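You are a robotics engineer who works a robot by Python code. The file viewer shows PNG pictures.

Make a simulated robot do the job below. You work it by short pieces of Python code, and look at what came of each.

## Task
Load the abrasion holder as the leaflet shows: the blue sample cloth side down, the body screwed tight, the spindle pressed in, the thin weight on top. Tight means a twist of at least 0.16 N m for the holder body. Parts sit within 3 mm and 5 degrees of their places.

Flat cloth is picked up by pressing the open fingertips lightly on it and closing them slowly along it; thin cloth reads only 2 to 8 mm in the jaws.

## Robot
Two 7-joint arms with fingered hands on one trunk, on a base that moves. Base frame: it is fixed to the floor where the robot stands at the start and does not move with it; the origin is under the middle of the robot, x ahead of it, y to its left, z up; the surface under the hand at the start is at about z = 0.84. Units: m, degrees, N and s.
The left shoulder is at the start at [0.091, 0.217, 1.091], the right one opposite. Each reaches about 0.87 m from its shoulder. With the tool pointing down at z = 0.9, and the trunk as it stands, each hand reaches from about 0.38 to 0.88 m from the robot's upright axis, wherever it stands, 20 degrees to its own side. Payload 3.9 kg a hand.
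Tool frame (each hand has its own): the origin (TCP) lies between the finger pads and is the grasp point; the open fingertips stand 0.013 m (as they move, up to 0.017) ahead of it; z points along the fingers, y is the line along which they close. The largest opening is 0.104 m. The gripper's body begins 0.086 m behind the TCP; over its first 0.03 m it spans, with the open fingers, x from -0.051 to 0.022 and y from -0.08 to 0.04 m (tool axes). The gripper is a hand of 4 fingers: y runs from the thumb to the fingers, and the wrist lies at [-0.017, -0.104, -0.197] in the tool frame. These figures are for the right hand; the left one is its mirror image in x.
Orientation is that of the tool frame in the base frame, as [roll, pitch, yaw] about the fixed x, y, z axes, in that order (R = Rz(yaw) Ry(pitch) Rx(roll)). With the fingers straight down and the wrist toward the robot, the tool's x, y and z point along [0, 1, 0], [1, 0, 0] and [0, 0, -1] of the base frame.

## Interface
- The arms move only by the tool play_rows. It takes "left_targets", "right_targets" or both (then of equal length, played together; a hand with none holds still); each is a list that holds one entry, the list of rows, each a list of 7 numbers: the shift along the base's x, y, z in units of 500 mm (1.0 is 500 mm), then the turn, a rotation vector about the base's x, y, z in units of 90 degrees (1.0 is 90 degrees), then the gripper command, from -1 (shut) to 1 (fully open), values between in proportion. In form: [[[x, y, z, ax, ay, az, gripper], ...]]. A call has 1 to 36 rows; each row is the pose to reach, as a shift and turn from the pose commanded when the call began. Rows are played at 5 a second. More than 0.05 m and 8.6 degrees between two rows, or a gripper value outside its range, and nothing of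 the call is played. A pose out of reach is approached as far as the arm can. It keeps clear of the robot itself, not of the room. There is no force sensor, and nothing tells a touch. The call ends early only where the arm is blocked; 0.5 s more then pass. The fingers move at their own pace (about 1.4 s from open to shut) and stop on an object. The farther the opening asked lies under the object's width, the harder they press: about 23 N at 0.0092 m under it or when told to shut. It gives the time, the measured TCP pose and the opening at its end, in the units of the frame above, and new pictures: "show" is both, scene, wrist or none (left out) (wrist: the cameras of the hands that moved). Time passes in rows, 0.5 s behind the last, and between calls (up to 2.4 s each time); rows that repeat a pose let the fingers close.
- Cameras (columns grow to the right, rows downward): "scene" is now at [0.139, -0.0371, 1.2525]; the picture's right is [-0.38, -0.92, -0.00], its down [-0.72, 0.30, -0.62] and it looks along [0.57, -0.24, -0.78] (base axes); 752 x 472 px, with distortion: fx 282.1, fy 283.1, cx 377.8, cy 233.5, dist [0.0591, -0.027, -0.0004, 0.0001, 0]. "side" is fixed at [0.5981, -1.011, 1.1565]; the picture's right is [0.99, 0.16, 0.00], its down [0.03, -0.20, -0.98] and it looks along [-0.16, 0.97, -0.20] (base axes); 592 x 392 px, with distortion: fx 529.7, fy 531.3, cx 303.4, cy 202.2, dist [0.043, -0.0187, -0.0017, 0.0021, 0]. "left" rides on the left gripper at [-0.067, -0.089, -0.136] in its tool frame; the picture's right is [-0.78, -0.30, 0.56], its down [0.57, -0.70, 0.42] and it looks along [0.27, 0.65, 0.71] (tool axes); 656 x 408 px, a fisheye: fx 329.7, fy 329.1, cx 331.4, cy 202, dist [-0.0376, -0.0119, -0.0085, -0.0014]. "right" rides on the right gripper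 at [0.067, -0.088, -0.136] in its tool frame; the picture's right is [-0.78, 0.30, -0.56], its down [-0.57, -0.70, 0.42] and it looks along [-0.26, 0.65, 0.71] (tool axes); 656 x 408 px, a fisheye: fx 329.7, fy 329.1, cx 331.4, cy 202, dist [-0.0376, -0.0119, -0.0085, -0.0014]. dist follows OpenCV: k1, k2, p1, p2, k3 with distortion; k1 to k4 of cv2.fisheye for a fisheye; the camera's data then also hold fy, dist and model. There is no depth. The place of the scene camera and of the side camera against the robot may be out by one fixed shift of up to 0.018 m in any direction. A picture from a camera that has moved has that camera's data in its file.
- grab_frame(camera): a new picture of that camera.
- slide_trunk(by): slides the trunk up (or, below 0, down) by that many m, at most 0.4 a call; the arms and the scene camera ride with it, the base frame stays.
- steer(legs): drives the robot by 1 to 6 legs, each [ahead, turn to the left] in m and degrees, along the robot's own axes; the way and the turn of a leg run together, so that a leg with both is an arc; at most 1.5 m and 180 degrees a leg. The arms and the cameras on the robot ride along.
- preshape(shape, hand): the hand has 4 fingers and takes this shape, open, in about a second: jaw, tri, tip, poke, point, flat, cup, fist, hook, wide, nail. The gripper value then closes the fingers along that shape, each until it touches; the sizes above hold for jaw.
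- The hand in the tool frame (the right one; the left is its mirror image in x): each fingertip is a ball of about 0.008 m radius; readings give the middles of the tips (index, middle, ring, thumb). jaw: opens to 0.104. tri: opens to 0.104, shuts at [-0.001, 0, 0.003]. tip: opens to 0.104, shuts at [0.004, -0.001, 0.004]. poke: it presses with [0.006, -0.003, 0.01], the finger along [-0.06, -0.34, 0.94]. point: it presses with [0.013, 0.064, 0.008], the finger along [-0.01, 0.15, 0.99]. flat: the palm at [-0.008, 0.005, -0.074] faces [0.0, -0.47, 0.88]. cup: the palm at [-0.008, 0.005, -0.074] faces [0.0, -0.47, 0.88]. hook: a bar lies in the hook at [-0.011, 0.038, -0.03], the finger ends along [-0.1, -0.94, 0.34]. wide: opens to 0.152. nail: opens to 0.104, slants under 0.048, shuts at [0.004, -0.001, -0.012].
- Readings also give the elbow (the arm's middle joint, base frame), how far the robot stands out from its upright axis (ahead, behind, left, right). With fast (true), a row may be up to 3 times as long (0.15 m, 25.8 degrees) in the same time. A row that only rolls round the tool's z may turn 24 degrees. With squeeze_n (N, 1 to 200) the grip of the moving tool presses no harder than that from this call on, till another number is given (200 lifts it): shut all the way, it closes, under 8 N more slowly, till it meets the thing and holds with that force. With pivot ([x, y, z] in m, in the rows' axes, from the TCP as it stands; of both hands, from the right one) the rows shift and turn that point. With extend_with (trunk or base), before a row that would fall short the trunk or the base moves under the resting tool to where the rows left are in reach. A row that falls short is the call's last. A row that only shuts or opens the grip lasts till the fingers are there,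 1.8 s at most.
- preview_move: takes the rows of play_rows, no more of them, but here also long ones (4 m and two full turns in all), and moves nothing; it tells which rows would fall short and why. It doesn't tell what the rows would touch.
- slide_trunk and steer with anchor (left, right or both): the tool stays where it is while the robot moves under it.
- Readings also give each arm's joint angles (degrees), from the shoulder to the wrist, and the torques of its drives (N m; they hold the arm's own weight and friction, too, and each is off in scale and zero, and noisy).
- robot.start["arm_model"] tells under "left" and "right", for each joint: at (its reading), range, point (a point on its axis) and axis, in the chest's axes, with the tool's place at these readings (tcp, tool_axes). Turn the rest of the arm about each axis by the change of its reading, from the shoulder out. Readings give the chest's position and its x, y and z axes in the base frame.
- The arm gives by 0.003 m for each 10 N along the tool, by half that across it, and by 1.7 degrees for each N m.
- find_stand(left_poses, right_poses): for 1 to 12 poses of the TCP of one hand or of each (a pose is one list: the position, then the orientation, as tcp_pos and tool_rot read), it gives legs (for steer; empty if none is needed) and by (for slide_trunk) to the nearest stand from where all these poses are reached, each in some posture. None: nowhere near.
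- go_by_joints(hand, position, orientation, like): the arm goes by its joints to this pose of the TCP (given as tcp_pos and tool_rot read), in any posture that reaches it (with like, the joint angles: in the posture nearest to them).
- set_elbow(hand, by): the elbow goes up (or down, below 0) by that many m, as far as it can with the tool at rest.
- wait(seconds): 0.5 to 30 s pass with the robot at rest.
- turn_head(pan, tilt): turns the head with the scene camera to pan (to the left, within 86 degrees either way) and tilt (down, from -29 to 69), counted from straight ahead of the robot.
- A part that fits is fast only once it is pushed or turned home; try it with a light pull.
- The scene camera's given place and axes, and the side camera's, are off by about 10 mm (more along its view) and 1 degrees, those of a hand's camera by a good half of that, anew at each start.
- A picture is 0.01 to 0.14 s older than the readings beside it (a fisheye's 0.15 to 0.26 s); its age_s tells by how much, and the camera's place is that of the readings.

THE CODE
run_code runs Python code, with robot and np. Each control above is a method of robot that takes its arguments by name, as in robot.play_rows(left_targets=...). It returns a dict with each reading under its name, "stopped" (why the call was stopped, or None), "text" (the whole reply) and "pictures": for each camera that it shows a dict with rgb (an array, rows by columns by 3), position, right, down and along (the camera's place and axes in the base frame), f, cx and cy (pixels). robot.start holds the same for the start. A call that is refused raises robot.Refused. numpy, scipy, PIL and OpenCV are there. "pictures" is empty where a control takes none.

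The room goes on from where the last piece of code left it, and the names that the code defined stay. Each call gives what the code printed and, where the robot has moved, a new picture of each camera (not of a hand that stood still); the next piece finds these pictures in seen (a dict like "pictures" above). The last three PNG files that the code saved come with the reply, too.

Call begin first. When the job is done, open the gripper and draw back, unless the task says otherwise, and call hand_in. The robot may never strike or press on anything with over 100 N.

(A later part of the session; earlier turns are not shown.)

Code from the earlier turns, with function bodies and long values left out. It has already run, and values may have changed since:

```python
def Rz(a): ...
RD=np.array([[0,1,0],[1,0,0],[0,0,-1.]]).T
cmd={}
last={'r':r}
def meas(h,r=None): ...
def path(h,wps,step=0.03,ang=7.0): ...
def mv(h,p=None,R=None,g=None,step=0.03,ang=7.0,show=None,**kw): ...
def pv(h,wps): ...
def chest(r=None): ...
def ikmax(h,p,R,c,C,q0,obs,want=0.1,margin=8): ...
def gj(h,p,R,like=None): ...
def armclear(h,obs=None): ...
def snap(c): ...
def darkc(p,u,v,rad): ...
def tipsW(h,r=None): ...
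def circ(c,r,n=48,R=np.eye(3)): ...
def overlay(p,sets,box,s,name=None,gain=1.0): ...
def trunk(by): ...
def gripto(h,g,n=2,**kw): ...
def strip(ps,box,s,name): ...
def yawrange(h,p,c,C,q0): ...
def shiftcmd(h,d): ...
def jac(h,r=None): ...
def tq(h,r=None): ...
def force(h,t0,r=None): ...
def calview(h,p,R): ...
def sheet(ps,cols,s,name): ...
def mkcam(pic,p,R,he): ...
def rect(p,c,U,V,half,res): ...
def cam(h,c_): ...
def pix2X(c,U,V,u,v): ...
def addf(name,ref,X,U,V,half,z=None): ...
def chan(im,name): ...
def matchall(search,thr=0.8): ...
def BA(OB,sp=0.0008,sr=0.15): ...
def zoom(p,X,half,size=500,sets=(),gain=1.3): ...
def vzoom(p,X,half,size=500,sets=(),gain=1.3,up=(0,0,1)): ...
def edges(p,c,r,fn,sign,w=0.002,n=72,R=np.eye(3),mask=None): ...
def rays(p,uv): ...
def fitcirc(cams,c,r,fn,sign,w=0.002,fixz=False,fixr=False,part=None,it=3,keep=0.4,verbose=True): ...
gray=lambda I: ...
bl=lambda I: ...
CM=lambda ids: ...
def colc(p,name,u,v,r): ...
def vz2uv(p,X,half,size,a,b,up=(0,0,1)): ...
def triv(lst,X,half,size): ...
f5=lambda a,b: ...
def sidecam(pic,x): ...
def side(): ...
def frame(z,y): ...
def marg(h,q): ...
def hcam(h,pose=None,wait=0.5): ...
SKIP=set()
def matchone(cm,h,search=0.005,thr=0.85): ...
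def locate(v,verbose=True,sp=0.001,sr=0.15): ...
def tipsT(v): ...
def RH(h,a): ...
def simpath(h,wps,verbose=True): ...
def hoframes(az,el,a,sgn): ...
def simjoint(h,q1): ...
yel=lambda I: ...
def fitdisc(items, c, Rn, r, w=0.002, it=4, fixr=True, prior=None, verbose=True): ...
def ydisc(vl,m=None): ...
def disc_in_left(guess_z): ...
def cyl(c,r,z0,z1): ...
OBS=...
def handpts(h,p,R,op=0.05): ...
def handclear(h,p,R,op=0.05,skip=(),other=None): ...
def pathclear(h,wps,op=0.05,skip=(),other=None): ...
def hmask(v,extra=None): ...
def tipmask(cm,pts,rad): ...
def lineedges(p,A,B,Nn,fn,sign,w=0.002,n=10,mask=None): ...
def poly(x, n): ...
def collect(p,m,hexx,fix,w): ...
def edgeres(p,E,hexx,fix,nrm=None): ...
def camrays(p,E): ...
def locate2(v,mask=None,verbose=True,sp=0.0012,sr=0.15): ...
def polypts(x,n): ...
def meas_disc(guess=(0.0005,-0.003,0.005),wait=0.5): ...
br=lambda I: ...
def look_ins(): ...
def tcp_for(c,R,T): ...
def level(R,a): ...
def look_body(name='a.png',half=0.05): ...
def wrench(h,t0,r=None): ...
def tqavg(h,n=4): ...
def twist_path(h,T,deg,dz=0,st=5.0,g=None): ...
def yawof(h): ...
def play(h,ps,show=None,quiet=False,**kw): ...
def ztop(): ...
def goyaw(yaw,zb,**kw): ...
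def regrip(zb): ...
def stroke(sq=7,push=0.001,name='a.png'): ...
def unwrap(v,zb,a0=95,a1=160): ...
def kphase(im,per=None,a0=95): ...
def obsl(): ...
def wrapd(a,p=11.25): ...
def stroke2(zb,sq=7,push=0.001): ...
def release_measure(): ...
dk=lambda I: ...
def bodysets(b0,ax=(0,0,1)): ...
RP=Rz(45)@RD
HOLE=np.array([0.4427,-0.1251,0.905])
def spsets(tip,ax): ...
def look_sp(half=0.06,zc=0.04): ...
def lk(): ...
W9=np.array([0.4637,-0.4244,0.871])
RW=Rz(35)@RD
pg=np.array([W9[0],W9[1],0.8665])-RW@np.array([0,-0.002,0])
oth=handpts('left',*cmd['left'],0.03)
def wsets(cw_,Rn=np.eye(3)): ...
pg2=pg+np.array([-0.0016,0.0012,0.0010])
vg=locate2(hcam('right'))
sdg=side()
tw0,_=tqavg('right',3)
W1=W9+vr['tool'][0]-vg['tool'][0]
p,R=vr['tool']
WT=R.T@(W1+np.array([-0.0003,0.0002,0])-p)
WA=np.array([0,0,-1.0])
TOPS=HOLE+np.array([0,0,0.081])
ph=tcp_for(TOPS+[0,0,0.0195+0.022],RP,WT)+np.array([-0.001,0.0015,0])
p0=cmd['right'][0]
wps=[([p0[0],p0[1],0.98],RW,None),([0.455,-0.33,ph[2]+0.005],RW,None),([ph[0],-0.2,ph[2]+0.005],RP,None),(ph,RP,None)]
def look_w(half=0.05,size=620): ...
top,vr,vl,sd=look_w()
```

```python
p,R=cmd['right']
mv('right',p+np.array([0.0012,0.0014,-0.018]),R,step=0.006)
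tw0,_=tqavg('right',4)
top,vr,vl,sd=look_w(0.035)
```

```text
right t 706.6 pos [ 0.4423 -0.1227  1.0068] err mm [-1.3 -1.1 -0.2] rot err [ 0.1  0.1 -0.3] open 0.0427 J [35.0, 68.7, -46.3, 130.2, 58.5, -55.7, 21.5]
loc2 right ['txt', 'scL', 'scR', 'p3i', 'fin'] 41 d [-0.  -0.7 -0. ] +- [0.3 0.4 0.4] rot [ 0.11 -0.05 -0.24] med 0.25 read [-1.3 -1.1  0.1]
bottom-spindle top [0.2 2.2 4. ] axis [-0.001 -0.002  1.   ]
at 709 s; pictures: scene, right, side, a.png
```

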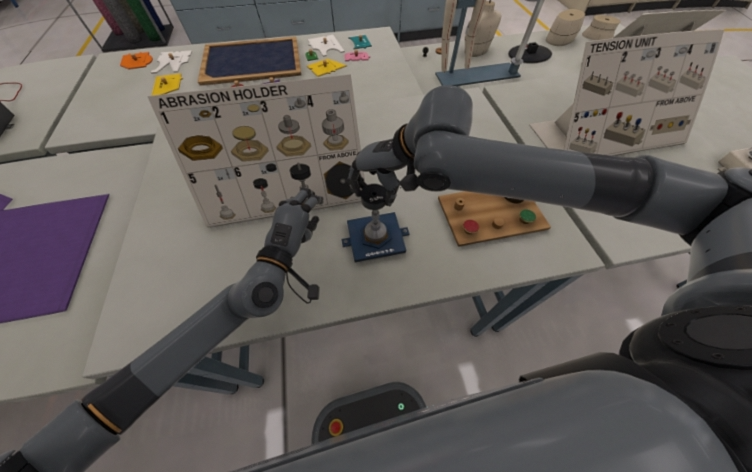

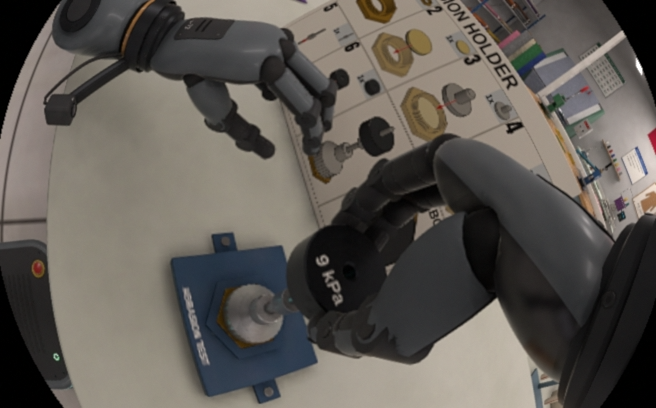

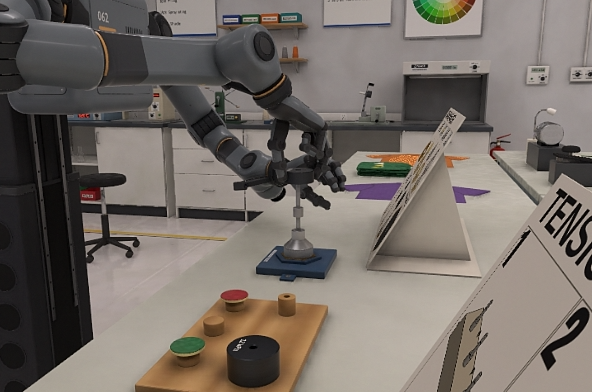

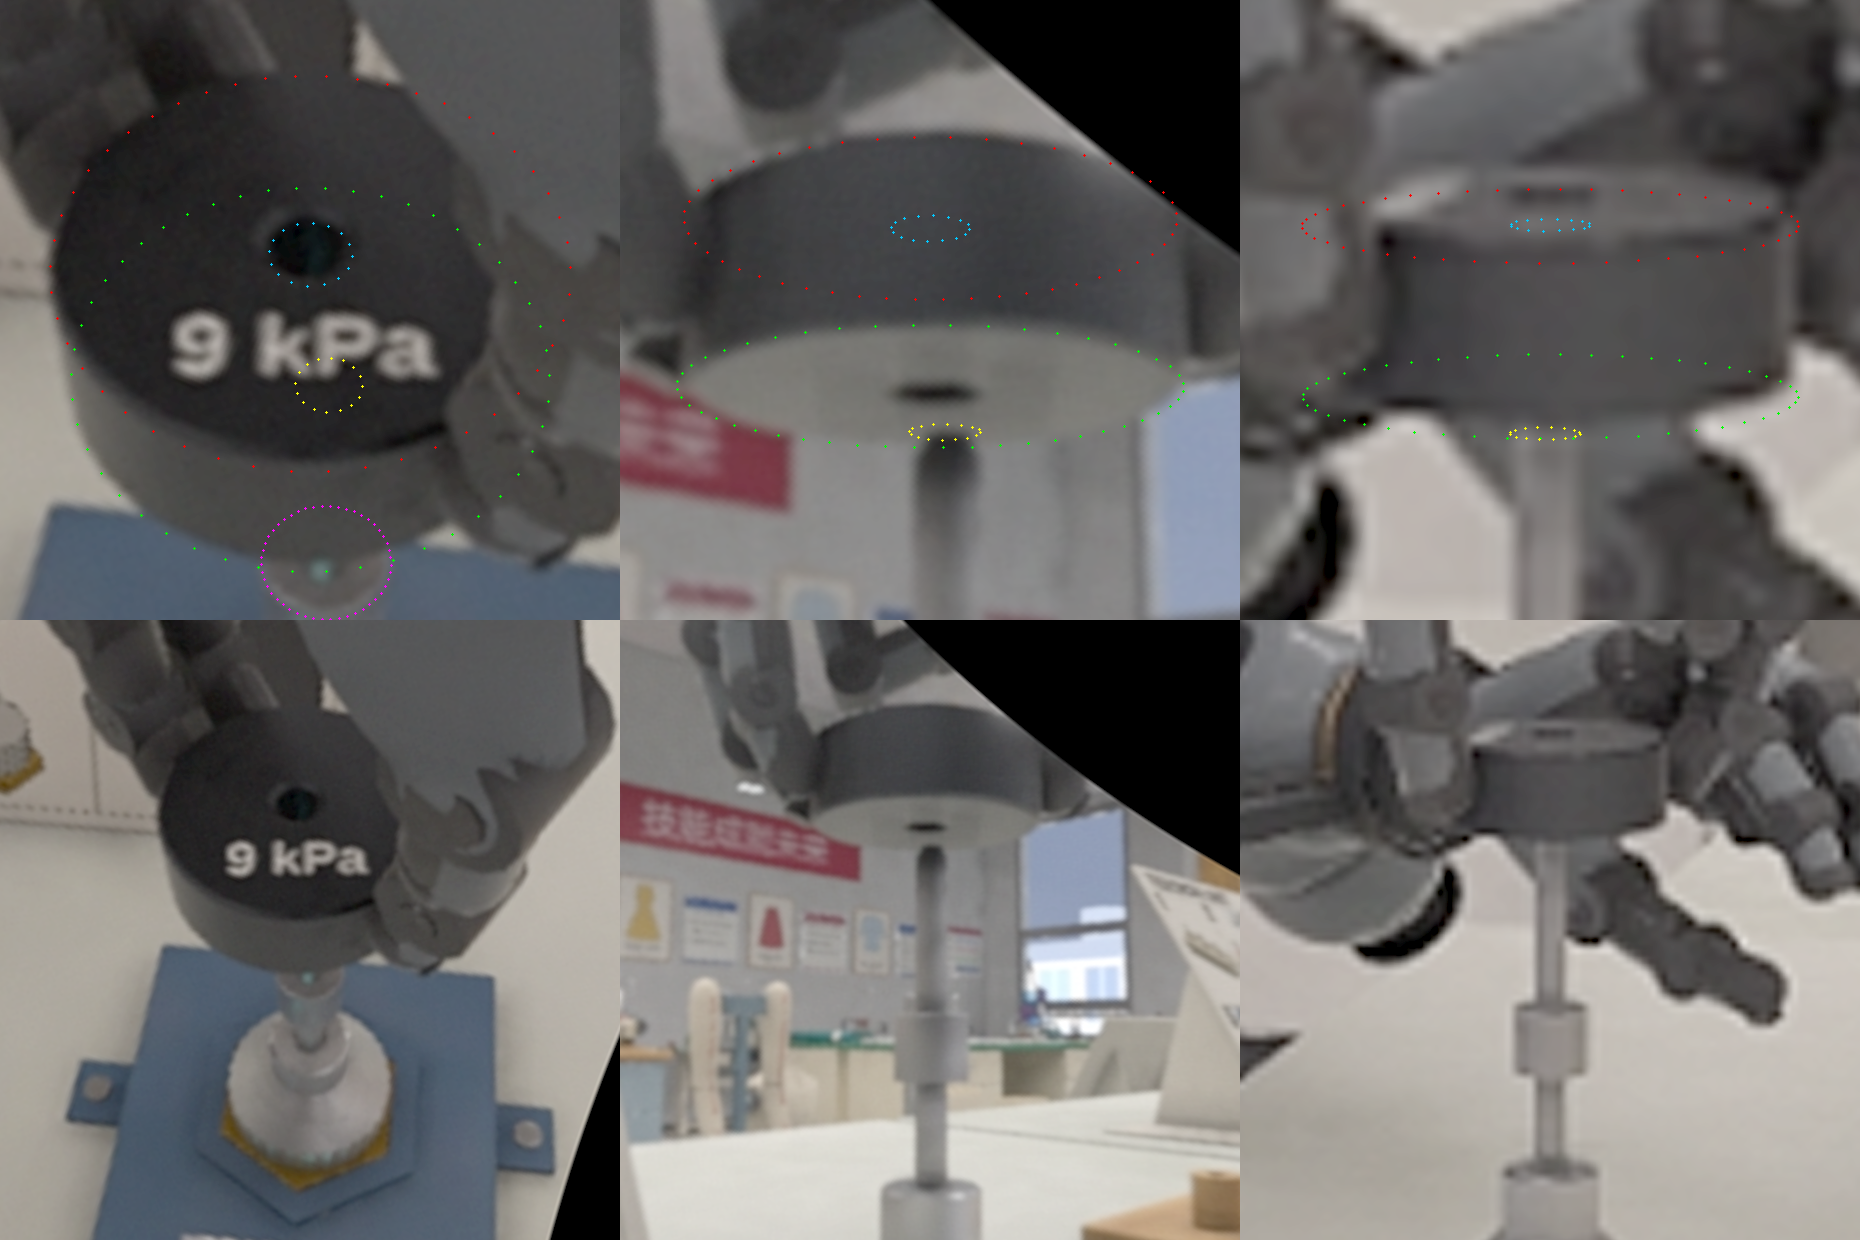

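```python
p,R=cmd['right']
mv('right',p+np.array([-0.0003,-0.0018,-0.0015]),R,step=0.006)
top,vr,vl,sd=look_w(0.035)
```

```text
right t 709.1 pos [ 0.4418 -0.1242  1.0052] err mm [-1.5 -0.8 -0.3] rot err [ 0.1 -0.  -0.3] open 0.0425 J [34.6, 69.1, -46.2, 130.4, 58.4, -55.3, 21.3]
loc2 right ['txt', 'scL', 'scR', 'p3i', 'fin'] 41 d [-0.6 -0.6 -0.1] +- [0.3 0.4 0.4] rot [ 0.14 -0.04 -0.21] med 0.24 read [-1.5 -1.  -0.4]
bottom-spindle top [-0.7  0.6  2.4] axis [-0.001 -0.002  1.   ]
at 710 s; pictures: scene, side, a.png
```

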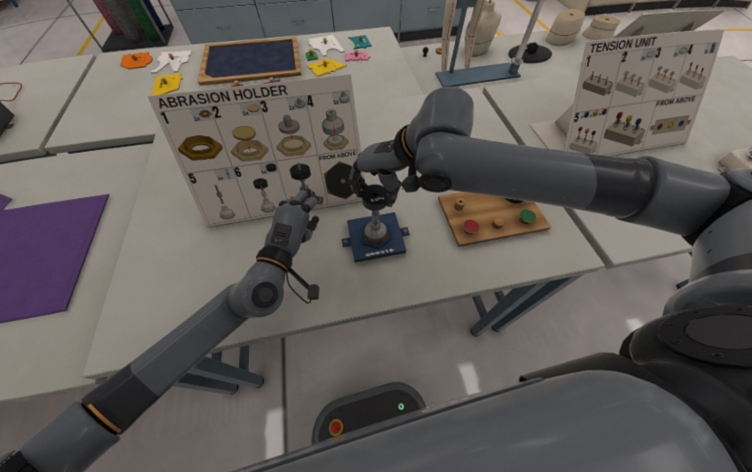

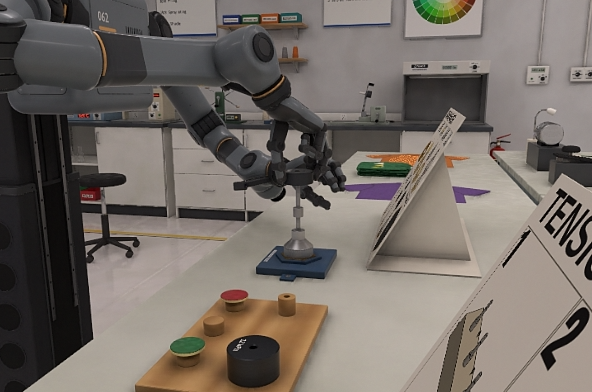

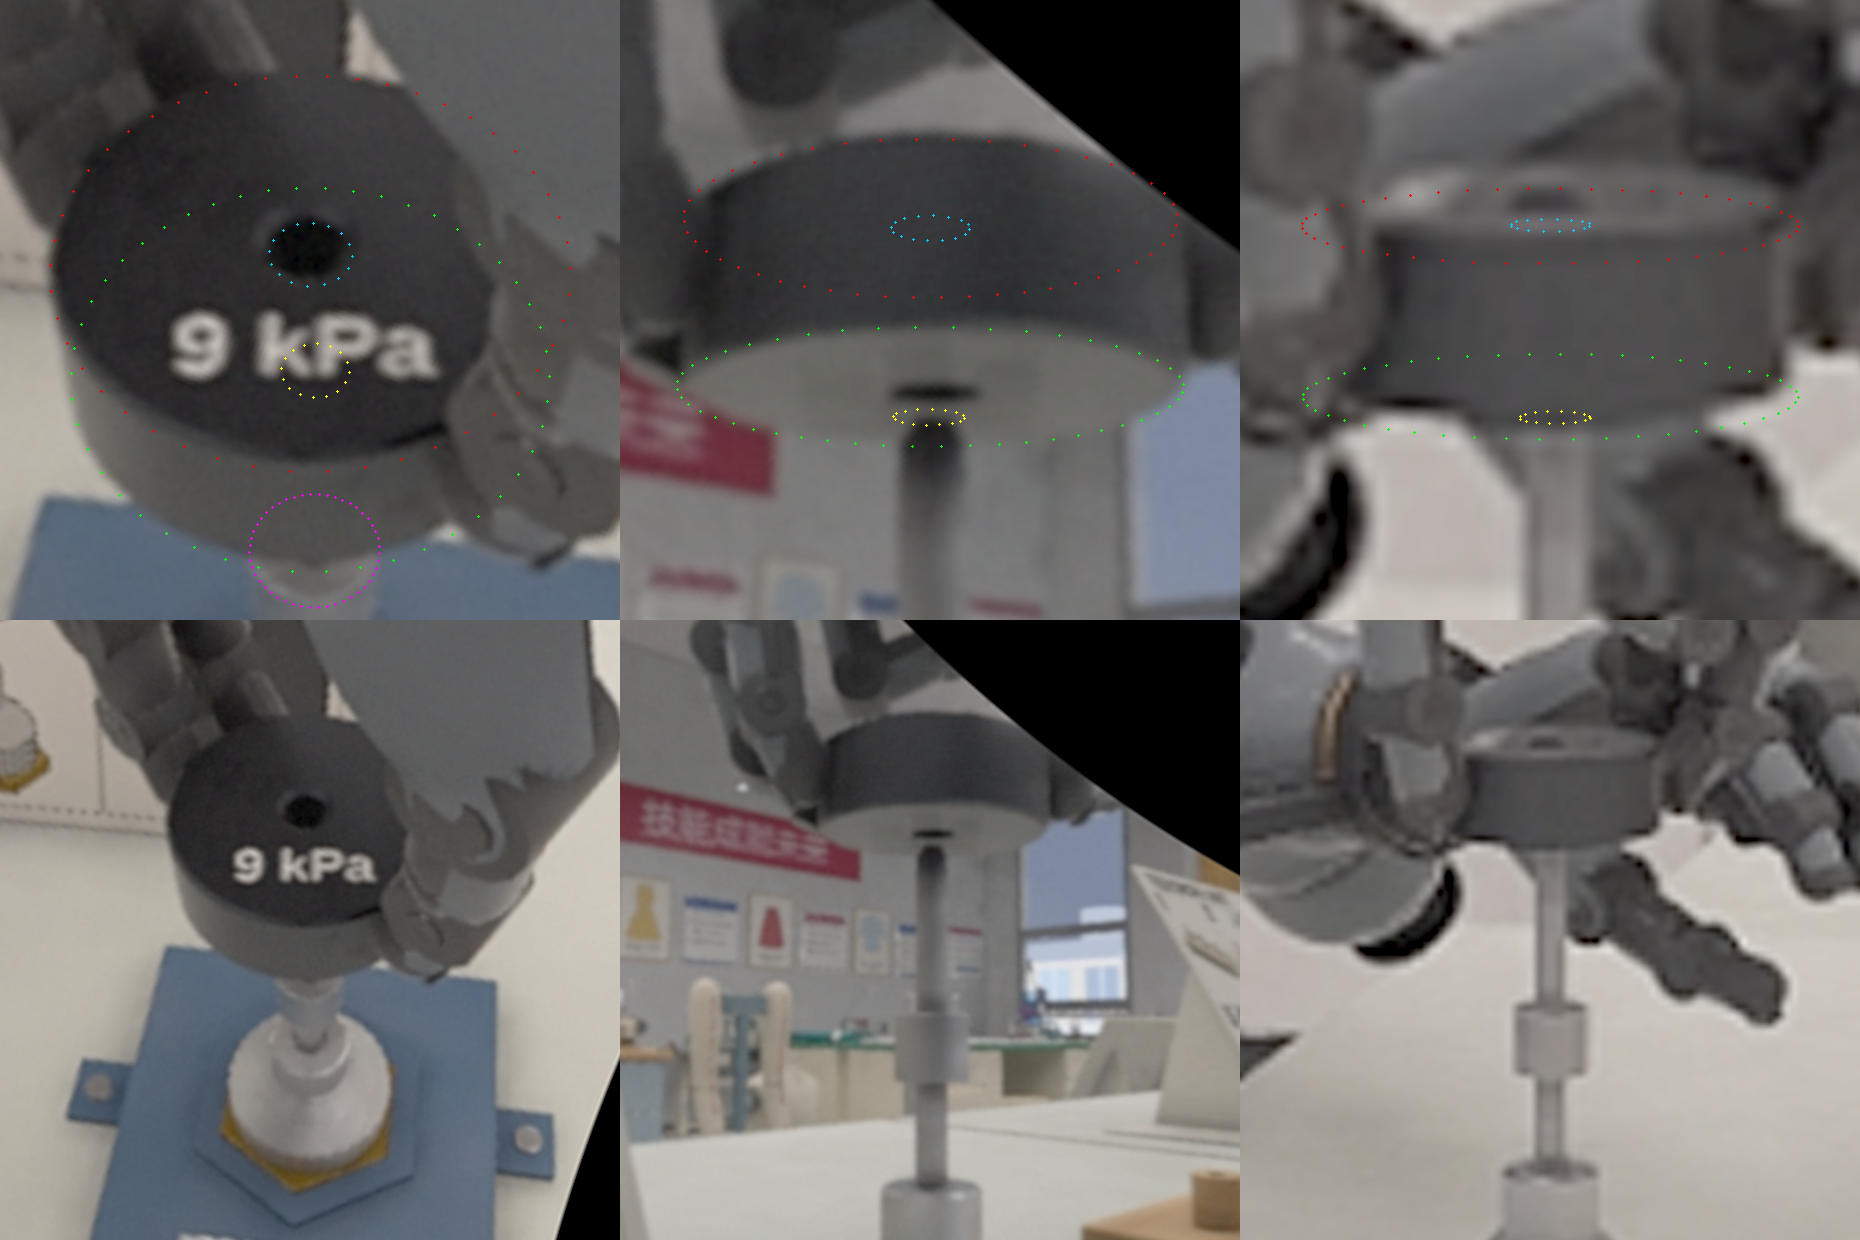

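```python
p,R=cmd['right']
p=p+np.array([0.0006,-0.0003,0])
for i in range(7):
    p=p-np.array([0,0,0.003]); mv('right',p,R,quiet=True)
    F=force('right',tw0)
    print(p.round(4),meas('right')[0].round(4),np.round(F,1))
    if F[2]>4 or np.hypot(F[0],F[1])>5: break
top,vr,vl,sd=look_w(0.045)
```

```text
[ 0.4439 -0.1237  1.0025] [ 0.4426 -0.1243  1.0016] [ 0.5 -0.  -0.6]
[ 0.4439 -0.1237  0.9995] [ 0.4442 -0.1239  0.9998] [-0.5 -0.6  0.8]
[ 0.4439 -0.1237  0.9965] [ 0.4421 -0.1248  0.9972] [ 0.4  0.  -0.6]
[ 0.4439 -0.1237  0.9935] [ 0.4439 -0.1251  0.9938] [-0.7 -0.3  0.5]
[ 0.4439 -0.1237  0.9905] [ 0.4432 -0.1255  0.9916] [-0.7 -0.2  0.5]
[ 0.4439 -0.1237  0.9875] [ 0.4427 -0.1252  0.9875] [-0.2 -0.7  0.8]
[ 0.4439 -0.1237  0.9845] [ 0.4438 -0.1248  0.9845] [-0.3 -0.1  0. ]
loc2 right ['txt', 'scL', 'scR', 'p3n', 'p3i', 'fin'] 43 d [ 0.9 -1.5 -0.5] +- [0.3 0.4 0.4] rot [ 0.25  0.01 -0.18] med 0.28 read [-0.2 -1.1  0.1]
bottom-spindle top [  1.4  -0.7 -19. ] axis [ 0.    -0.004  1.   ]
at 714 s; pictures: scene, right, side, a.png
```

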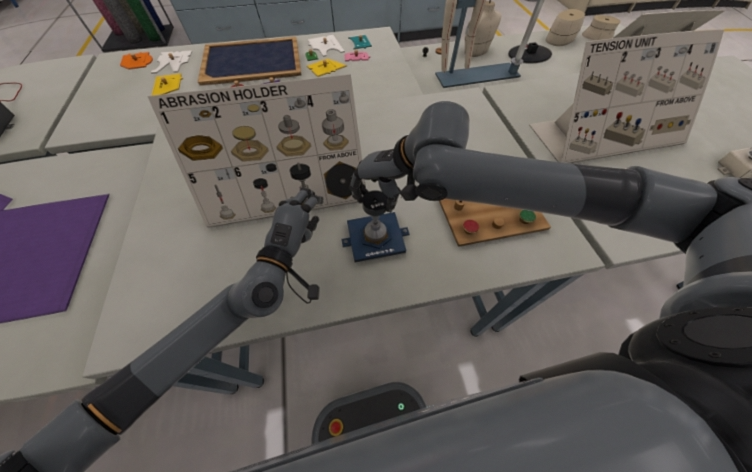

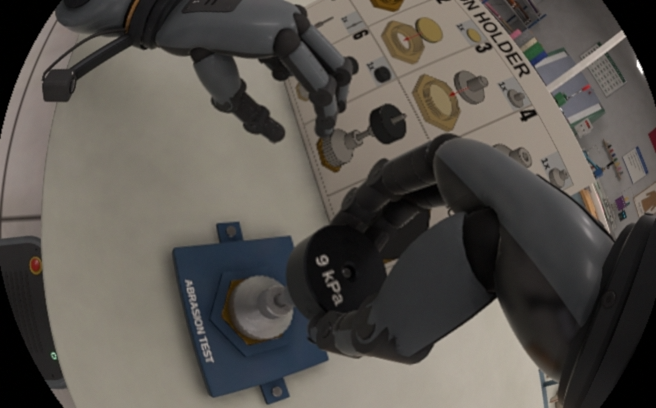

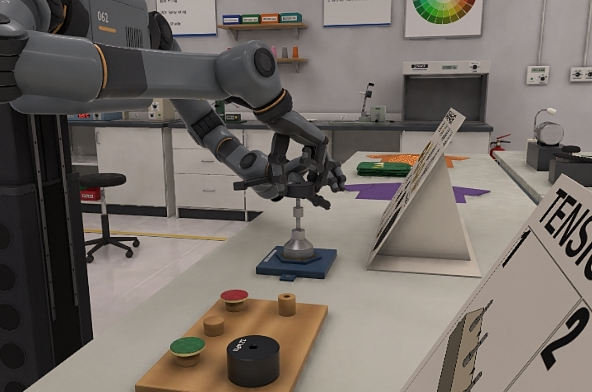

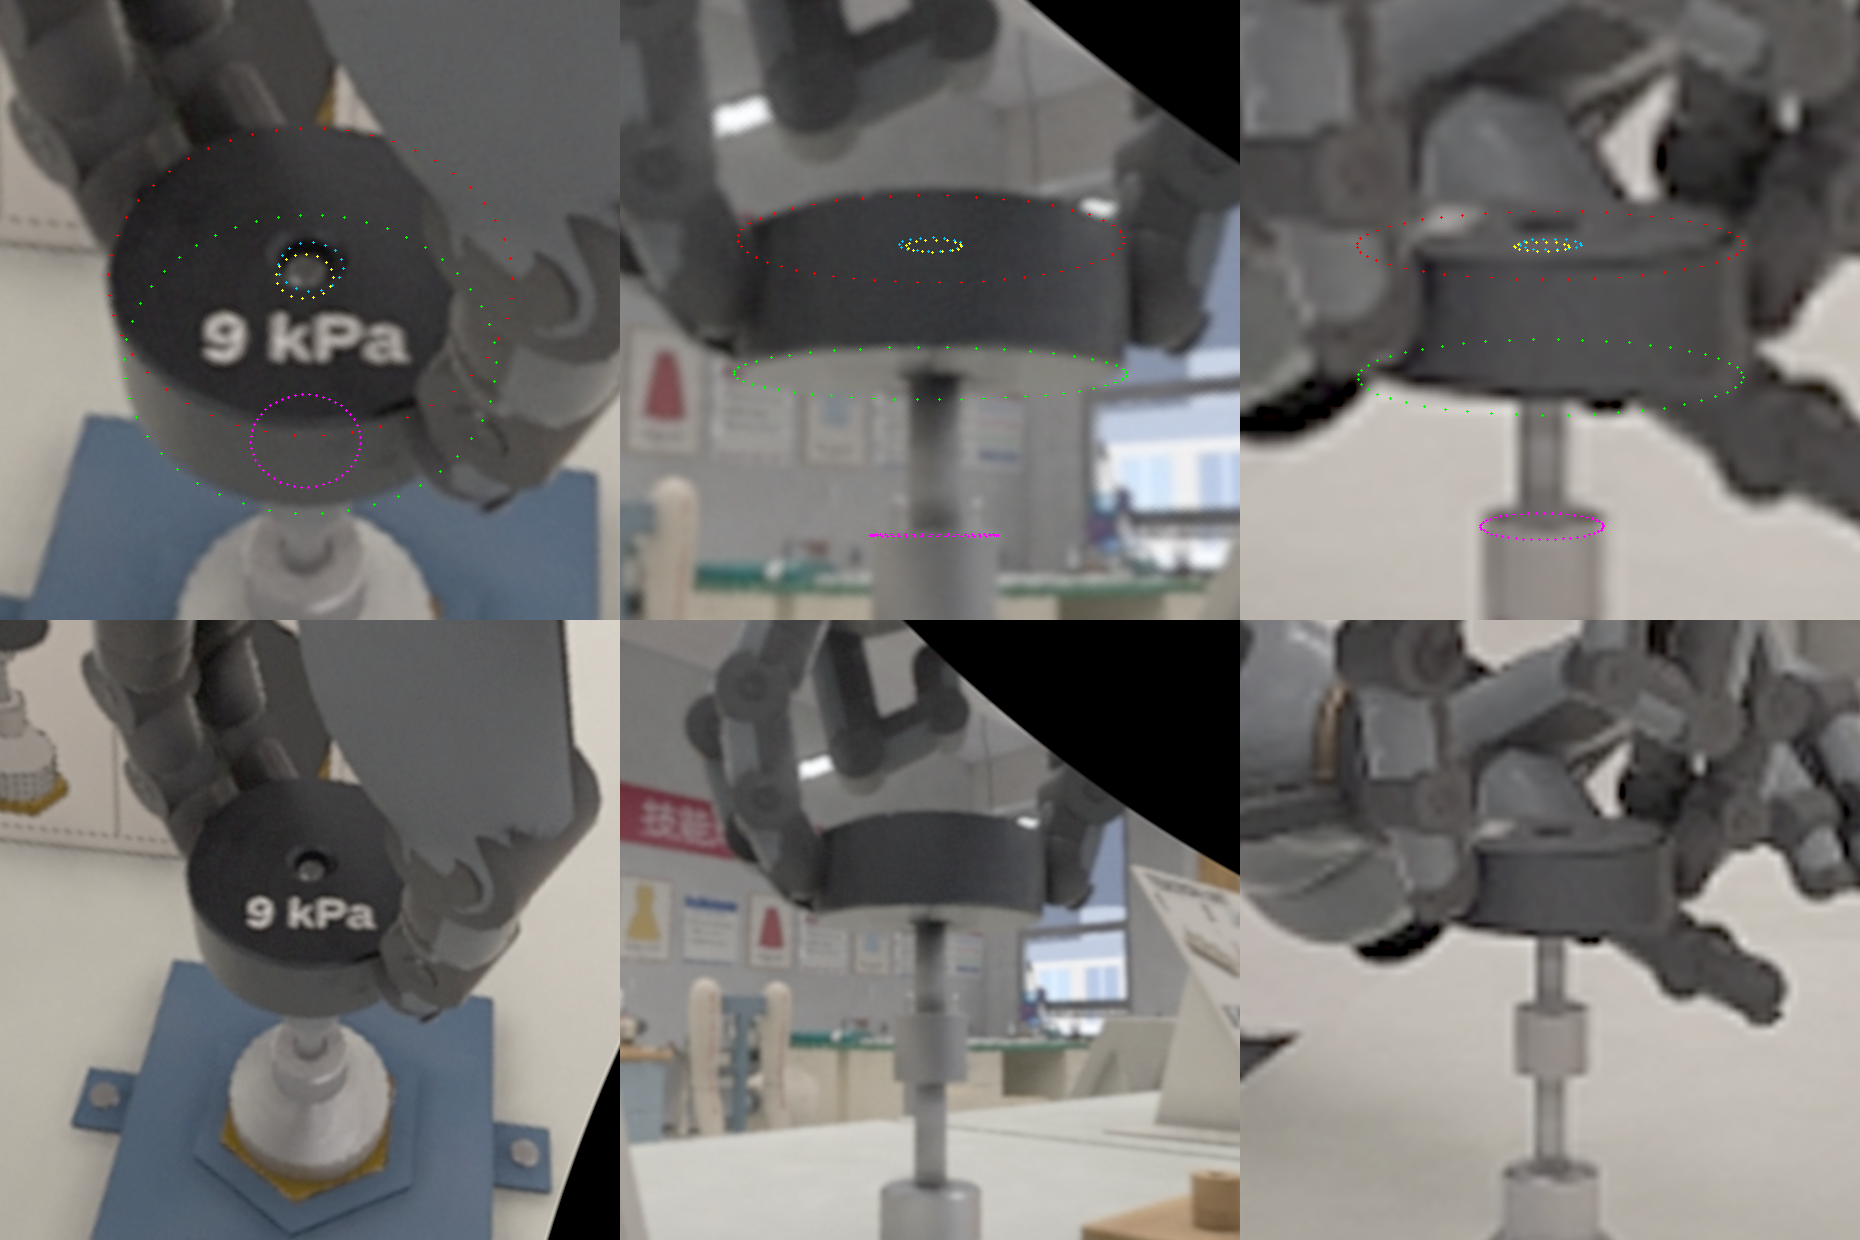

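```python
p,R=cmd['right']
p=p+np.array([-0.0006,0.0003,0])
for dz in [0.004]*4+[0.002]*6:
    p=p-np.array([0,0,dz]); mv('right',p,R,quiet=True)
    F=force('right',tw0)
    print(p.round(4),meas('right')[0].round(4),np.round(F,1))
    if F[2]>5.5 or np.hypot(F[0],F[1])>5: break
top,vr,vl,sd=look_w(0.045)
```

```text
[ 0.4433 -0.1234  0.9805] [ 0.4432 -0.1249  0.9807] [ 0.2 -0.4 -0.3]
[ 0.4433 -0.1234  0.9765] [ 0.4426 -0.1257  0.9763] [ 0.5 -0.2 -0.8]
[ 0.4433 -0.1234  0.9725] [ 0.4448 -0.124   0.9719] [-1.1 -1.1  0.4]
[ 0.4433 -0.1234  0.9685] [ 0.4429 -0.1241  0.967 ] [ 0.8 -0.4 -0.7]
[ 0.4433 -0.1234  0.9665] [ 0.4444 -0.1241  0.9653] [ 1.  -0.8 -1.4]
[ 0.4433 -0.1234  0.9645] [ 0.4443 -0.1245  0.9642] [-0.6 -1.2  0.1]
[ 0.4433 -0.1234  0.9625] [ 0.4435 -0.1246  0.9611] [ 1.2 -0.6 -0.3]
[ 0.4433 -0.1234  0.9605] [ 0.4433 -0.1246  0.9609] [ 1.1 -1.4  4. ]
[ 0.4433 -0.1234  0.9585] [ 0.4431 -0.1232  0.9623] [ 2.7 -1.4  7.7]
loc2 right ['txt', 'scL', 'scR', 'fin'] 42 d [ 0.8 -0.7  2.7] +- [0.3 0.5 0.4] rot [ 0.25 -0.13 -0.15] med 0.37 read [-0.2  0.2  3.8]
bottom-spindle top [  0.8   0.5 -41.9] axis [-0.002 -0.004  1.   ]
at 719 s; pictures: scene, right, side, a.png
```

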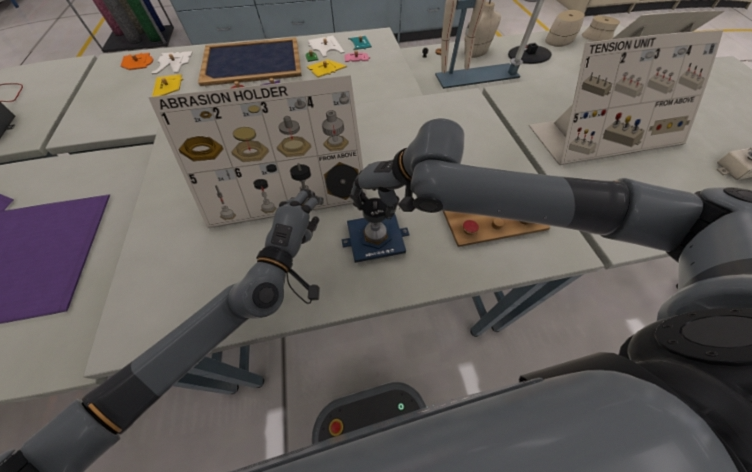

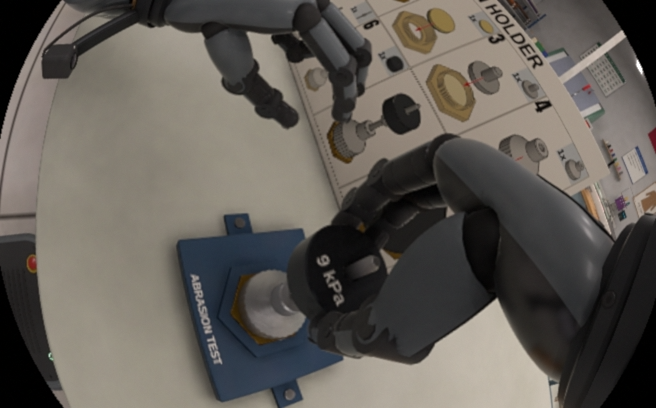

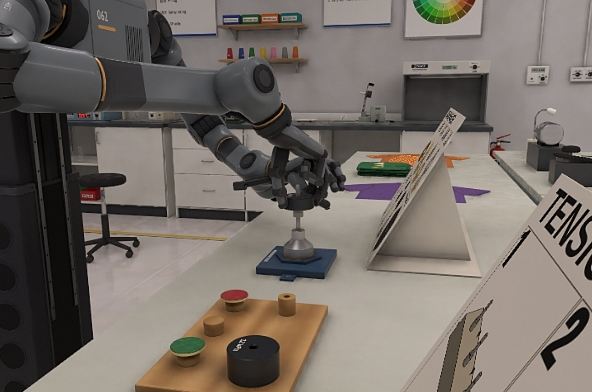

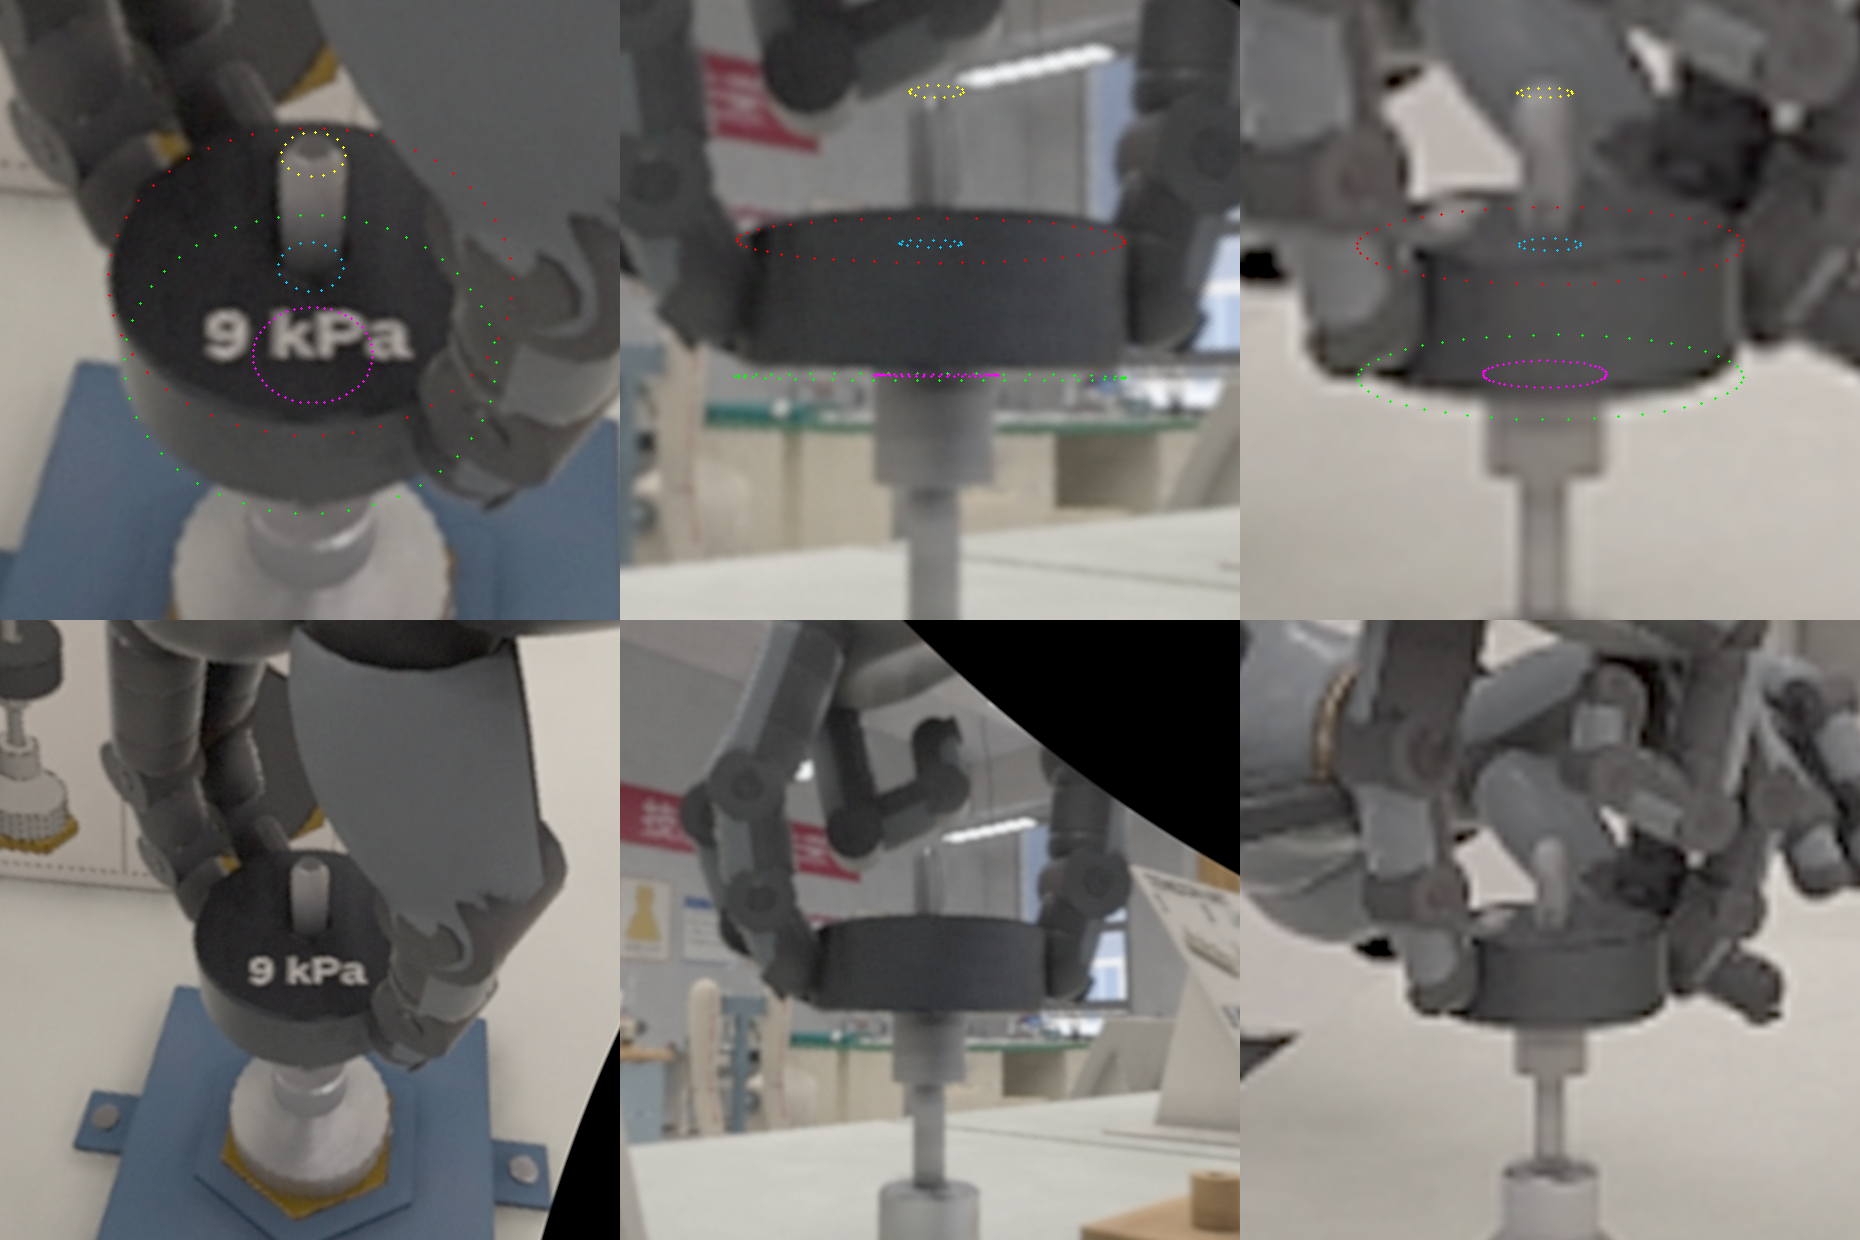

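```python
p,R=cmd['right']
mv('right',[p[0],p[1],0.9605],R,quiet=True)
gripto('right',-1,2,squeeze_n=8)
for g in (0.05,0.2,0.5): gripto('right',g,1)
print(force('right',tw0).round(1))
mv('right',[p[0],p[1],0.985],R,step=0.006,quiet=True)
mv('right',[p[0]-0.002,p[1]-0.005,1.045],R,step=0.015)
vl=obsl(); sd=side(); vr=locate2(hcam('right'))
WF=HOLE+[0,0,0.0395+0.0195]
sets=wsets(WF)+[circ(TOPS,0.004,n=16),circ(HOLE,0.0118)]
sheet([vzoom(x,HOLE+[0,0,0.02],0.08,620,sets=sets,gain=1.5) for x in (vr,vl,sd)]+[vzoom(x,HOLE+[0,0,0.02],0.08,620,gain=1.5) for x in (vr,vl,sd)],3,1,'a.png')
```

```text
right grip -1 t 720.8 open 0.0463 tips [[0.0099, 0.0309, 0.0042], [-0.0112, 0.0297, 0.0037], [-0.0304, -0.0038, -0.0643], [-0.0007, -0.0347, 0.0027]]
right grip 0.05 t 722.1 open 0.0542 tips [[0.0098, 0.035, 0.0037], [-0.011, 0.0343, 0.0034], [-0.0302, -0.0068, -0.0572], [0.0001, -0.0372, 0.0028]]
right grip 0.2 t 722.6 open 0.0601 tips [[0.0098, 0.0389, 0.0041], [-0.0109, 0.0393, 0.0043], [-0.03, -0.007, -0.0536], [0.0007, -0.0391, 0.0033]]
right grip 0.5 t 723.4 open 0.0768 tips [[0.0112, 0.0466, 0.004], [-0.0108, 0.046, 0.0037], [-0.03, -0.007, -0.0536], [0.0002, -0.0478, 0.0034]]
[1.5 0.  2.7]
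right t 726.1 pos [ 0.44   -0.1276  1.0435] err mm [-1.3  0.8 -1.5] rot err [-0.1 -0.1 -0.1] open 0.0769 J [36.9, 71.9, -42.5, 132.5, 64.3, -57.8, 21.3]
loc2 right ['txt', 'scL', 'scR', 'p3i', 'fin'] 42 d [-0.1  0.2 -1.7] +- [0.4 0.5 0.5] rot [ 0.12 -0.02 -0.26] med 0.31 read [-1.1  0.9 -1.5]
at 727 s; pictures: scene, right, side, a.png
```

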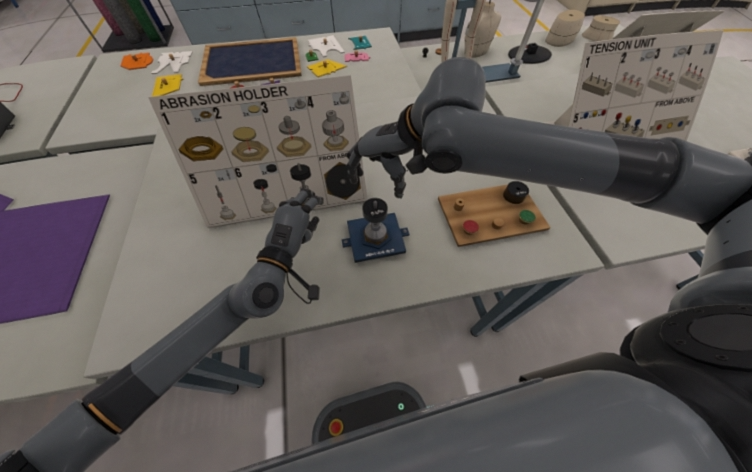

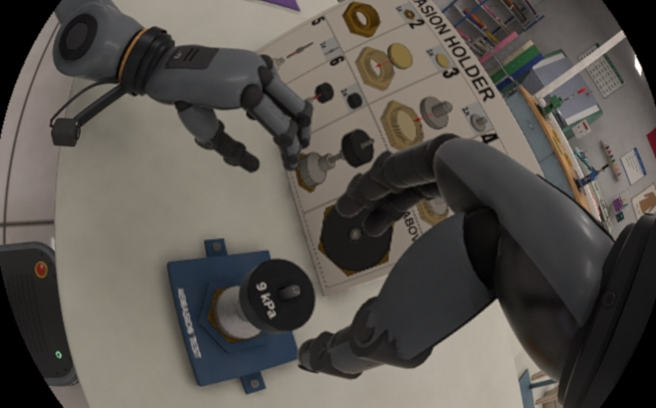

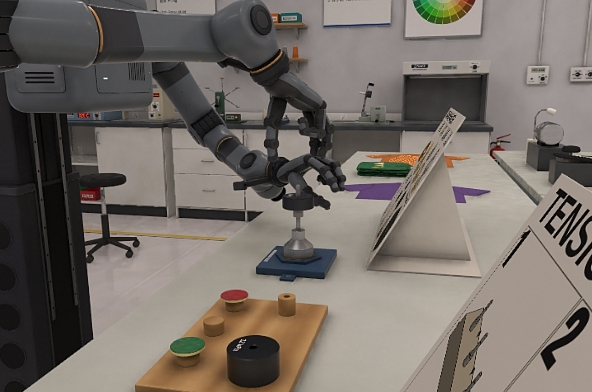

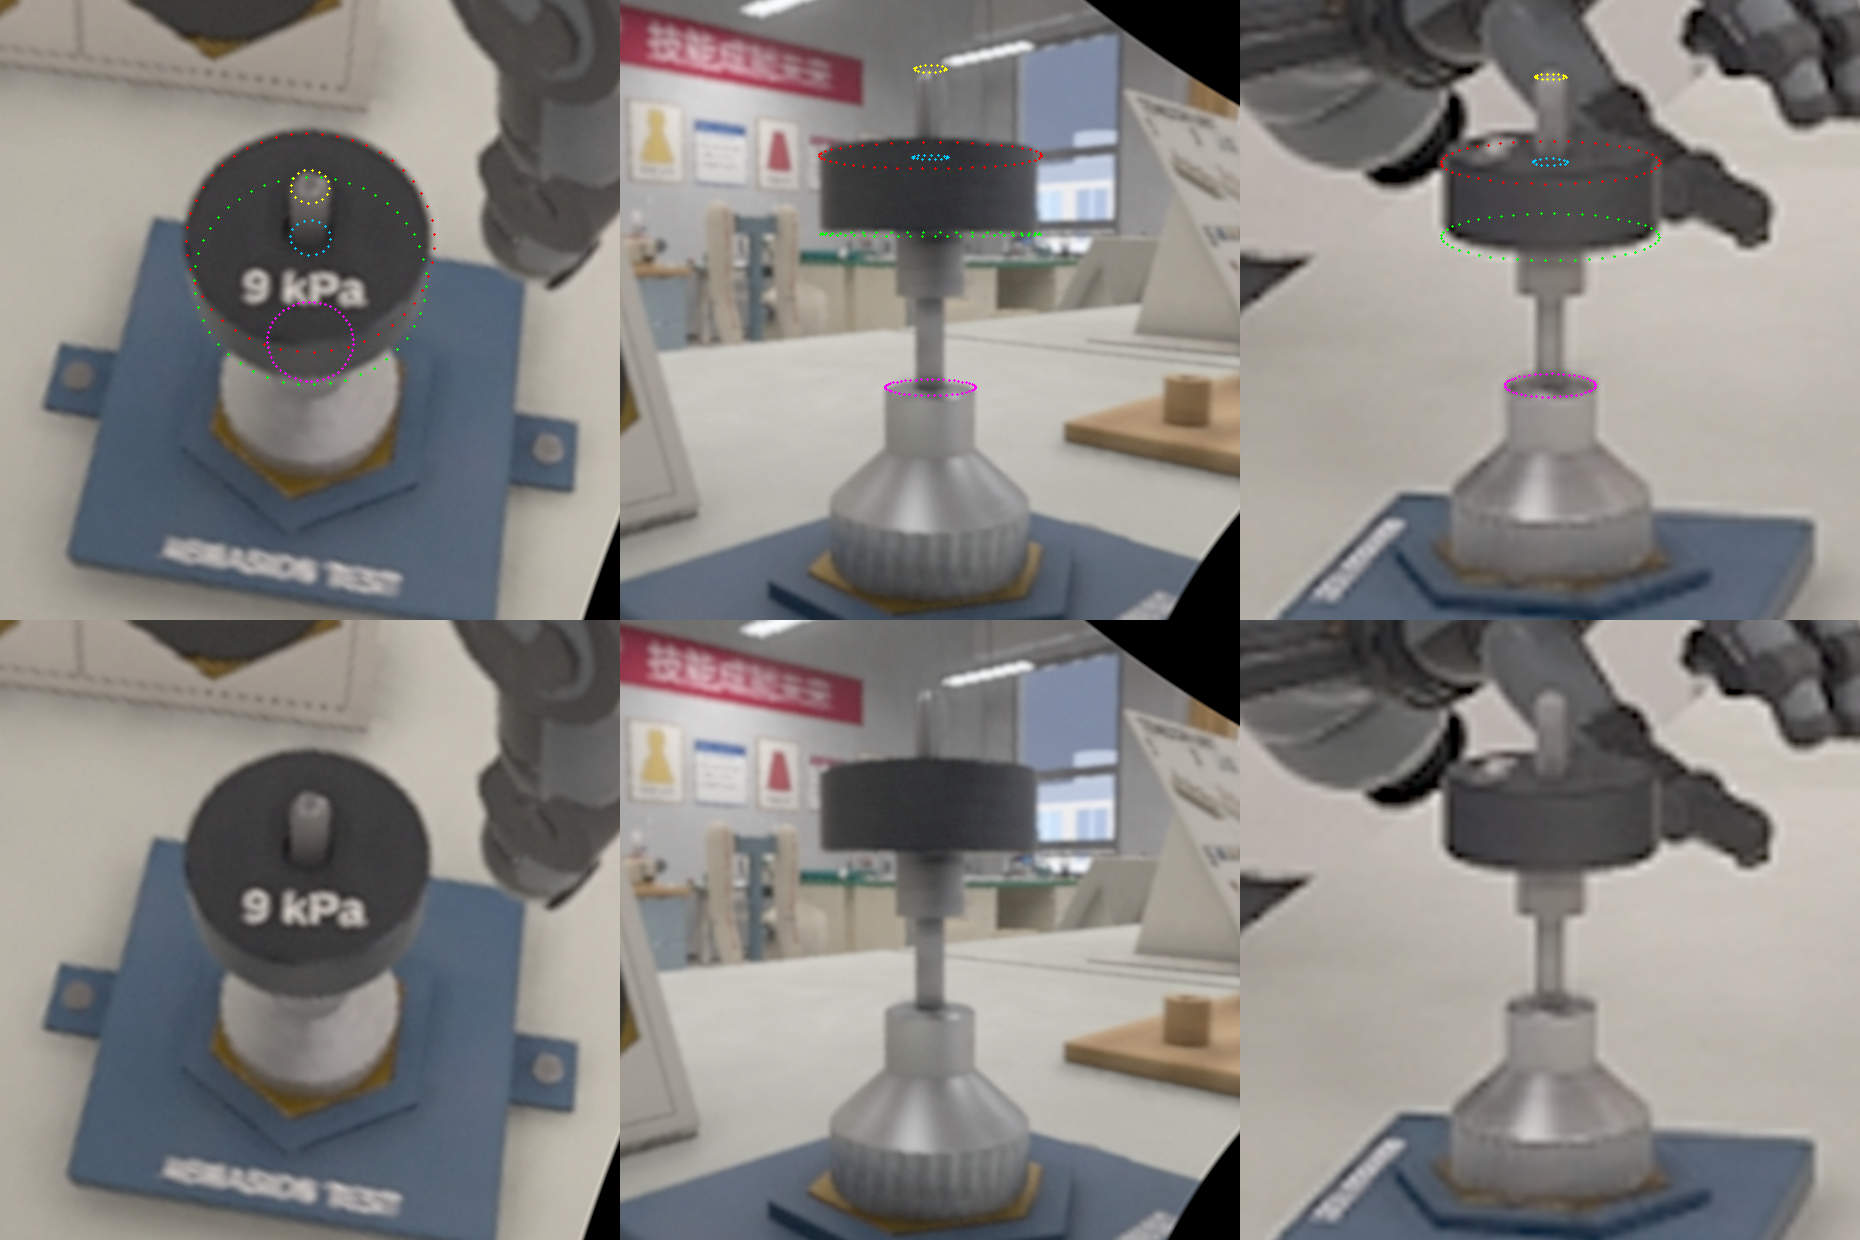

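```python
OBS['holder']=np.vstack([OBS['holder'],cyl(HOLE,0.028,0.944,0.965)]); OBS.pop('w9',None)
wr=[([0.44,-0.2,1.06],RP,0.8),([0.43,-0.35,1.06],Rz(25)@RD,1.0)]
pl,Rl=cmd['left']; print(pl,Rl.round(2))
wl=[(pl+np.array([-0.04,0.05,0.02]),Rl,-0.45),(np.array([0.42,0.2,1.04]),Rl,1.0)]
c,C=chest()
simpath('right',wr); pathclear('right',wr,0.1,other=oth); print(pv('right',wr)['text'])
simpath('left',wl); pathclear('left',wl,0.05); print(pv('left',wl)['text'])
```

```text
[0.485 0.005 0.945] [[ 0.5   0.5   0.71]
 [ 0.87 -0.29 -0.41]
 [ 0.    0.82 -0.57]]
right [ 19. 115. -33. 129.  97. -28.   9.] min margin 12 end 15 err 0.0 leaflet 0.134 low z 1.045 elb [ 0.02 -0.49  1.39]
right path clearance {'holder': 0.058}
every row is in reach
right fingertips at the last pose, as now bent (base frame): [[0.468, -0.321, 1.056], [0.476, -0.342, 1.056], [0.436, -0.381, 1.113], [0.386, -0.371, 1.056]]
every row is in reach
right fingertips at the last pose, as now bent (base frame): [[0.468, -0.321, 1.056], [0.476, -0.342, 1.056], [0.436, -0.381, 1.113], [0.386, -0.371, 1.056]]
left [  -3.   93.  -38.  121. -101.  -38.  171.] min margin 1 end 1 err 0.0 leaflet 0.122 low z 0.987 elb [0.03 0.52 1.27]
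left path clearance {}
every row is in reach
left fingertips at the last pose, as now bent (base frame): [[0.429, 0.184, 1.055], [0.439, 0.202, 1.055], [0.393, 0.25, 1.065], [0.41, 0.206, 1.019]]
every row is in reach
left fingertips at the last pose, as now bent (base frame): [[0.429, 0.184, 1.055], [0.439, 0.202, 1.055], [0.393, 0.25, 1.065], [0.41, 0.206, 1.019]]
at 727 s; pictures: scene, side
```

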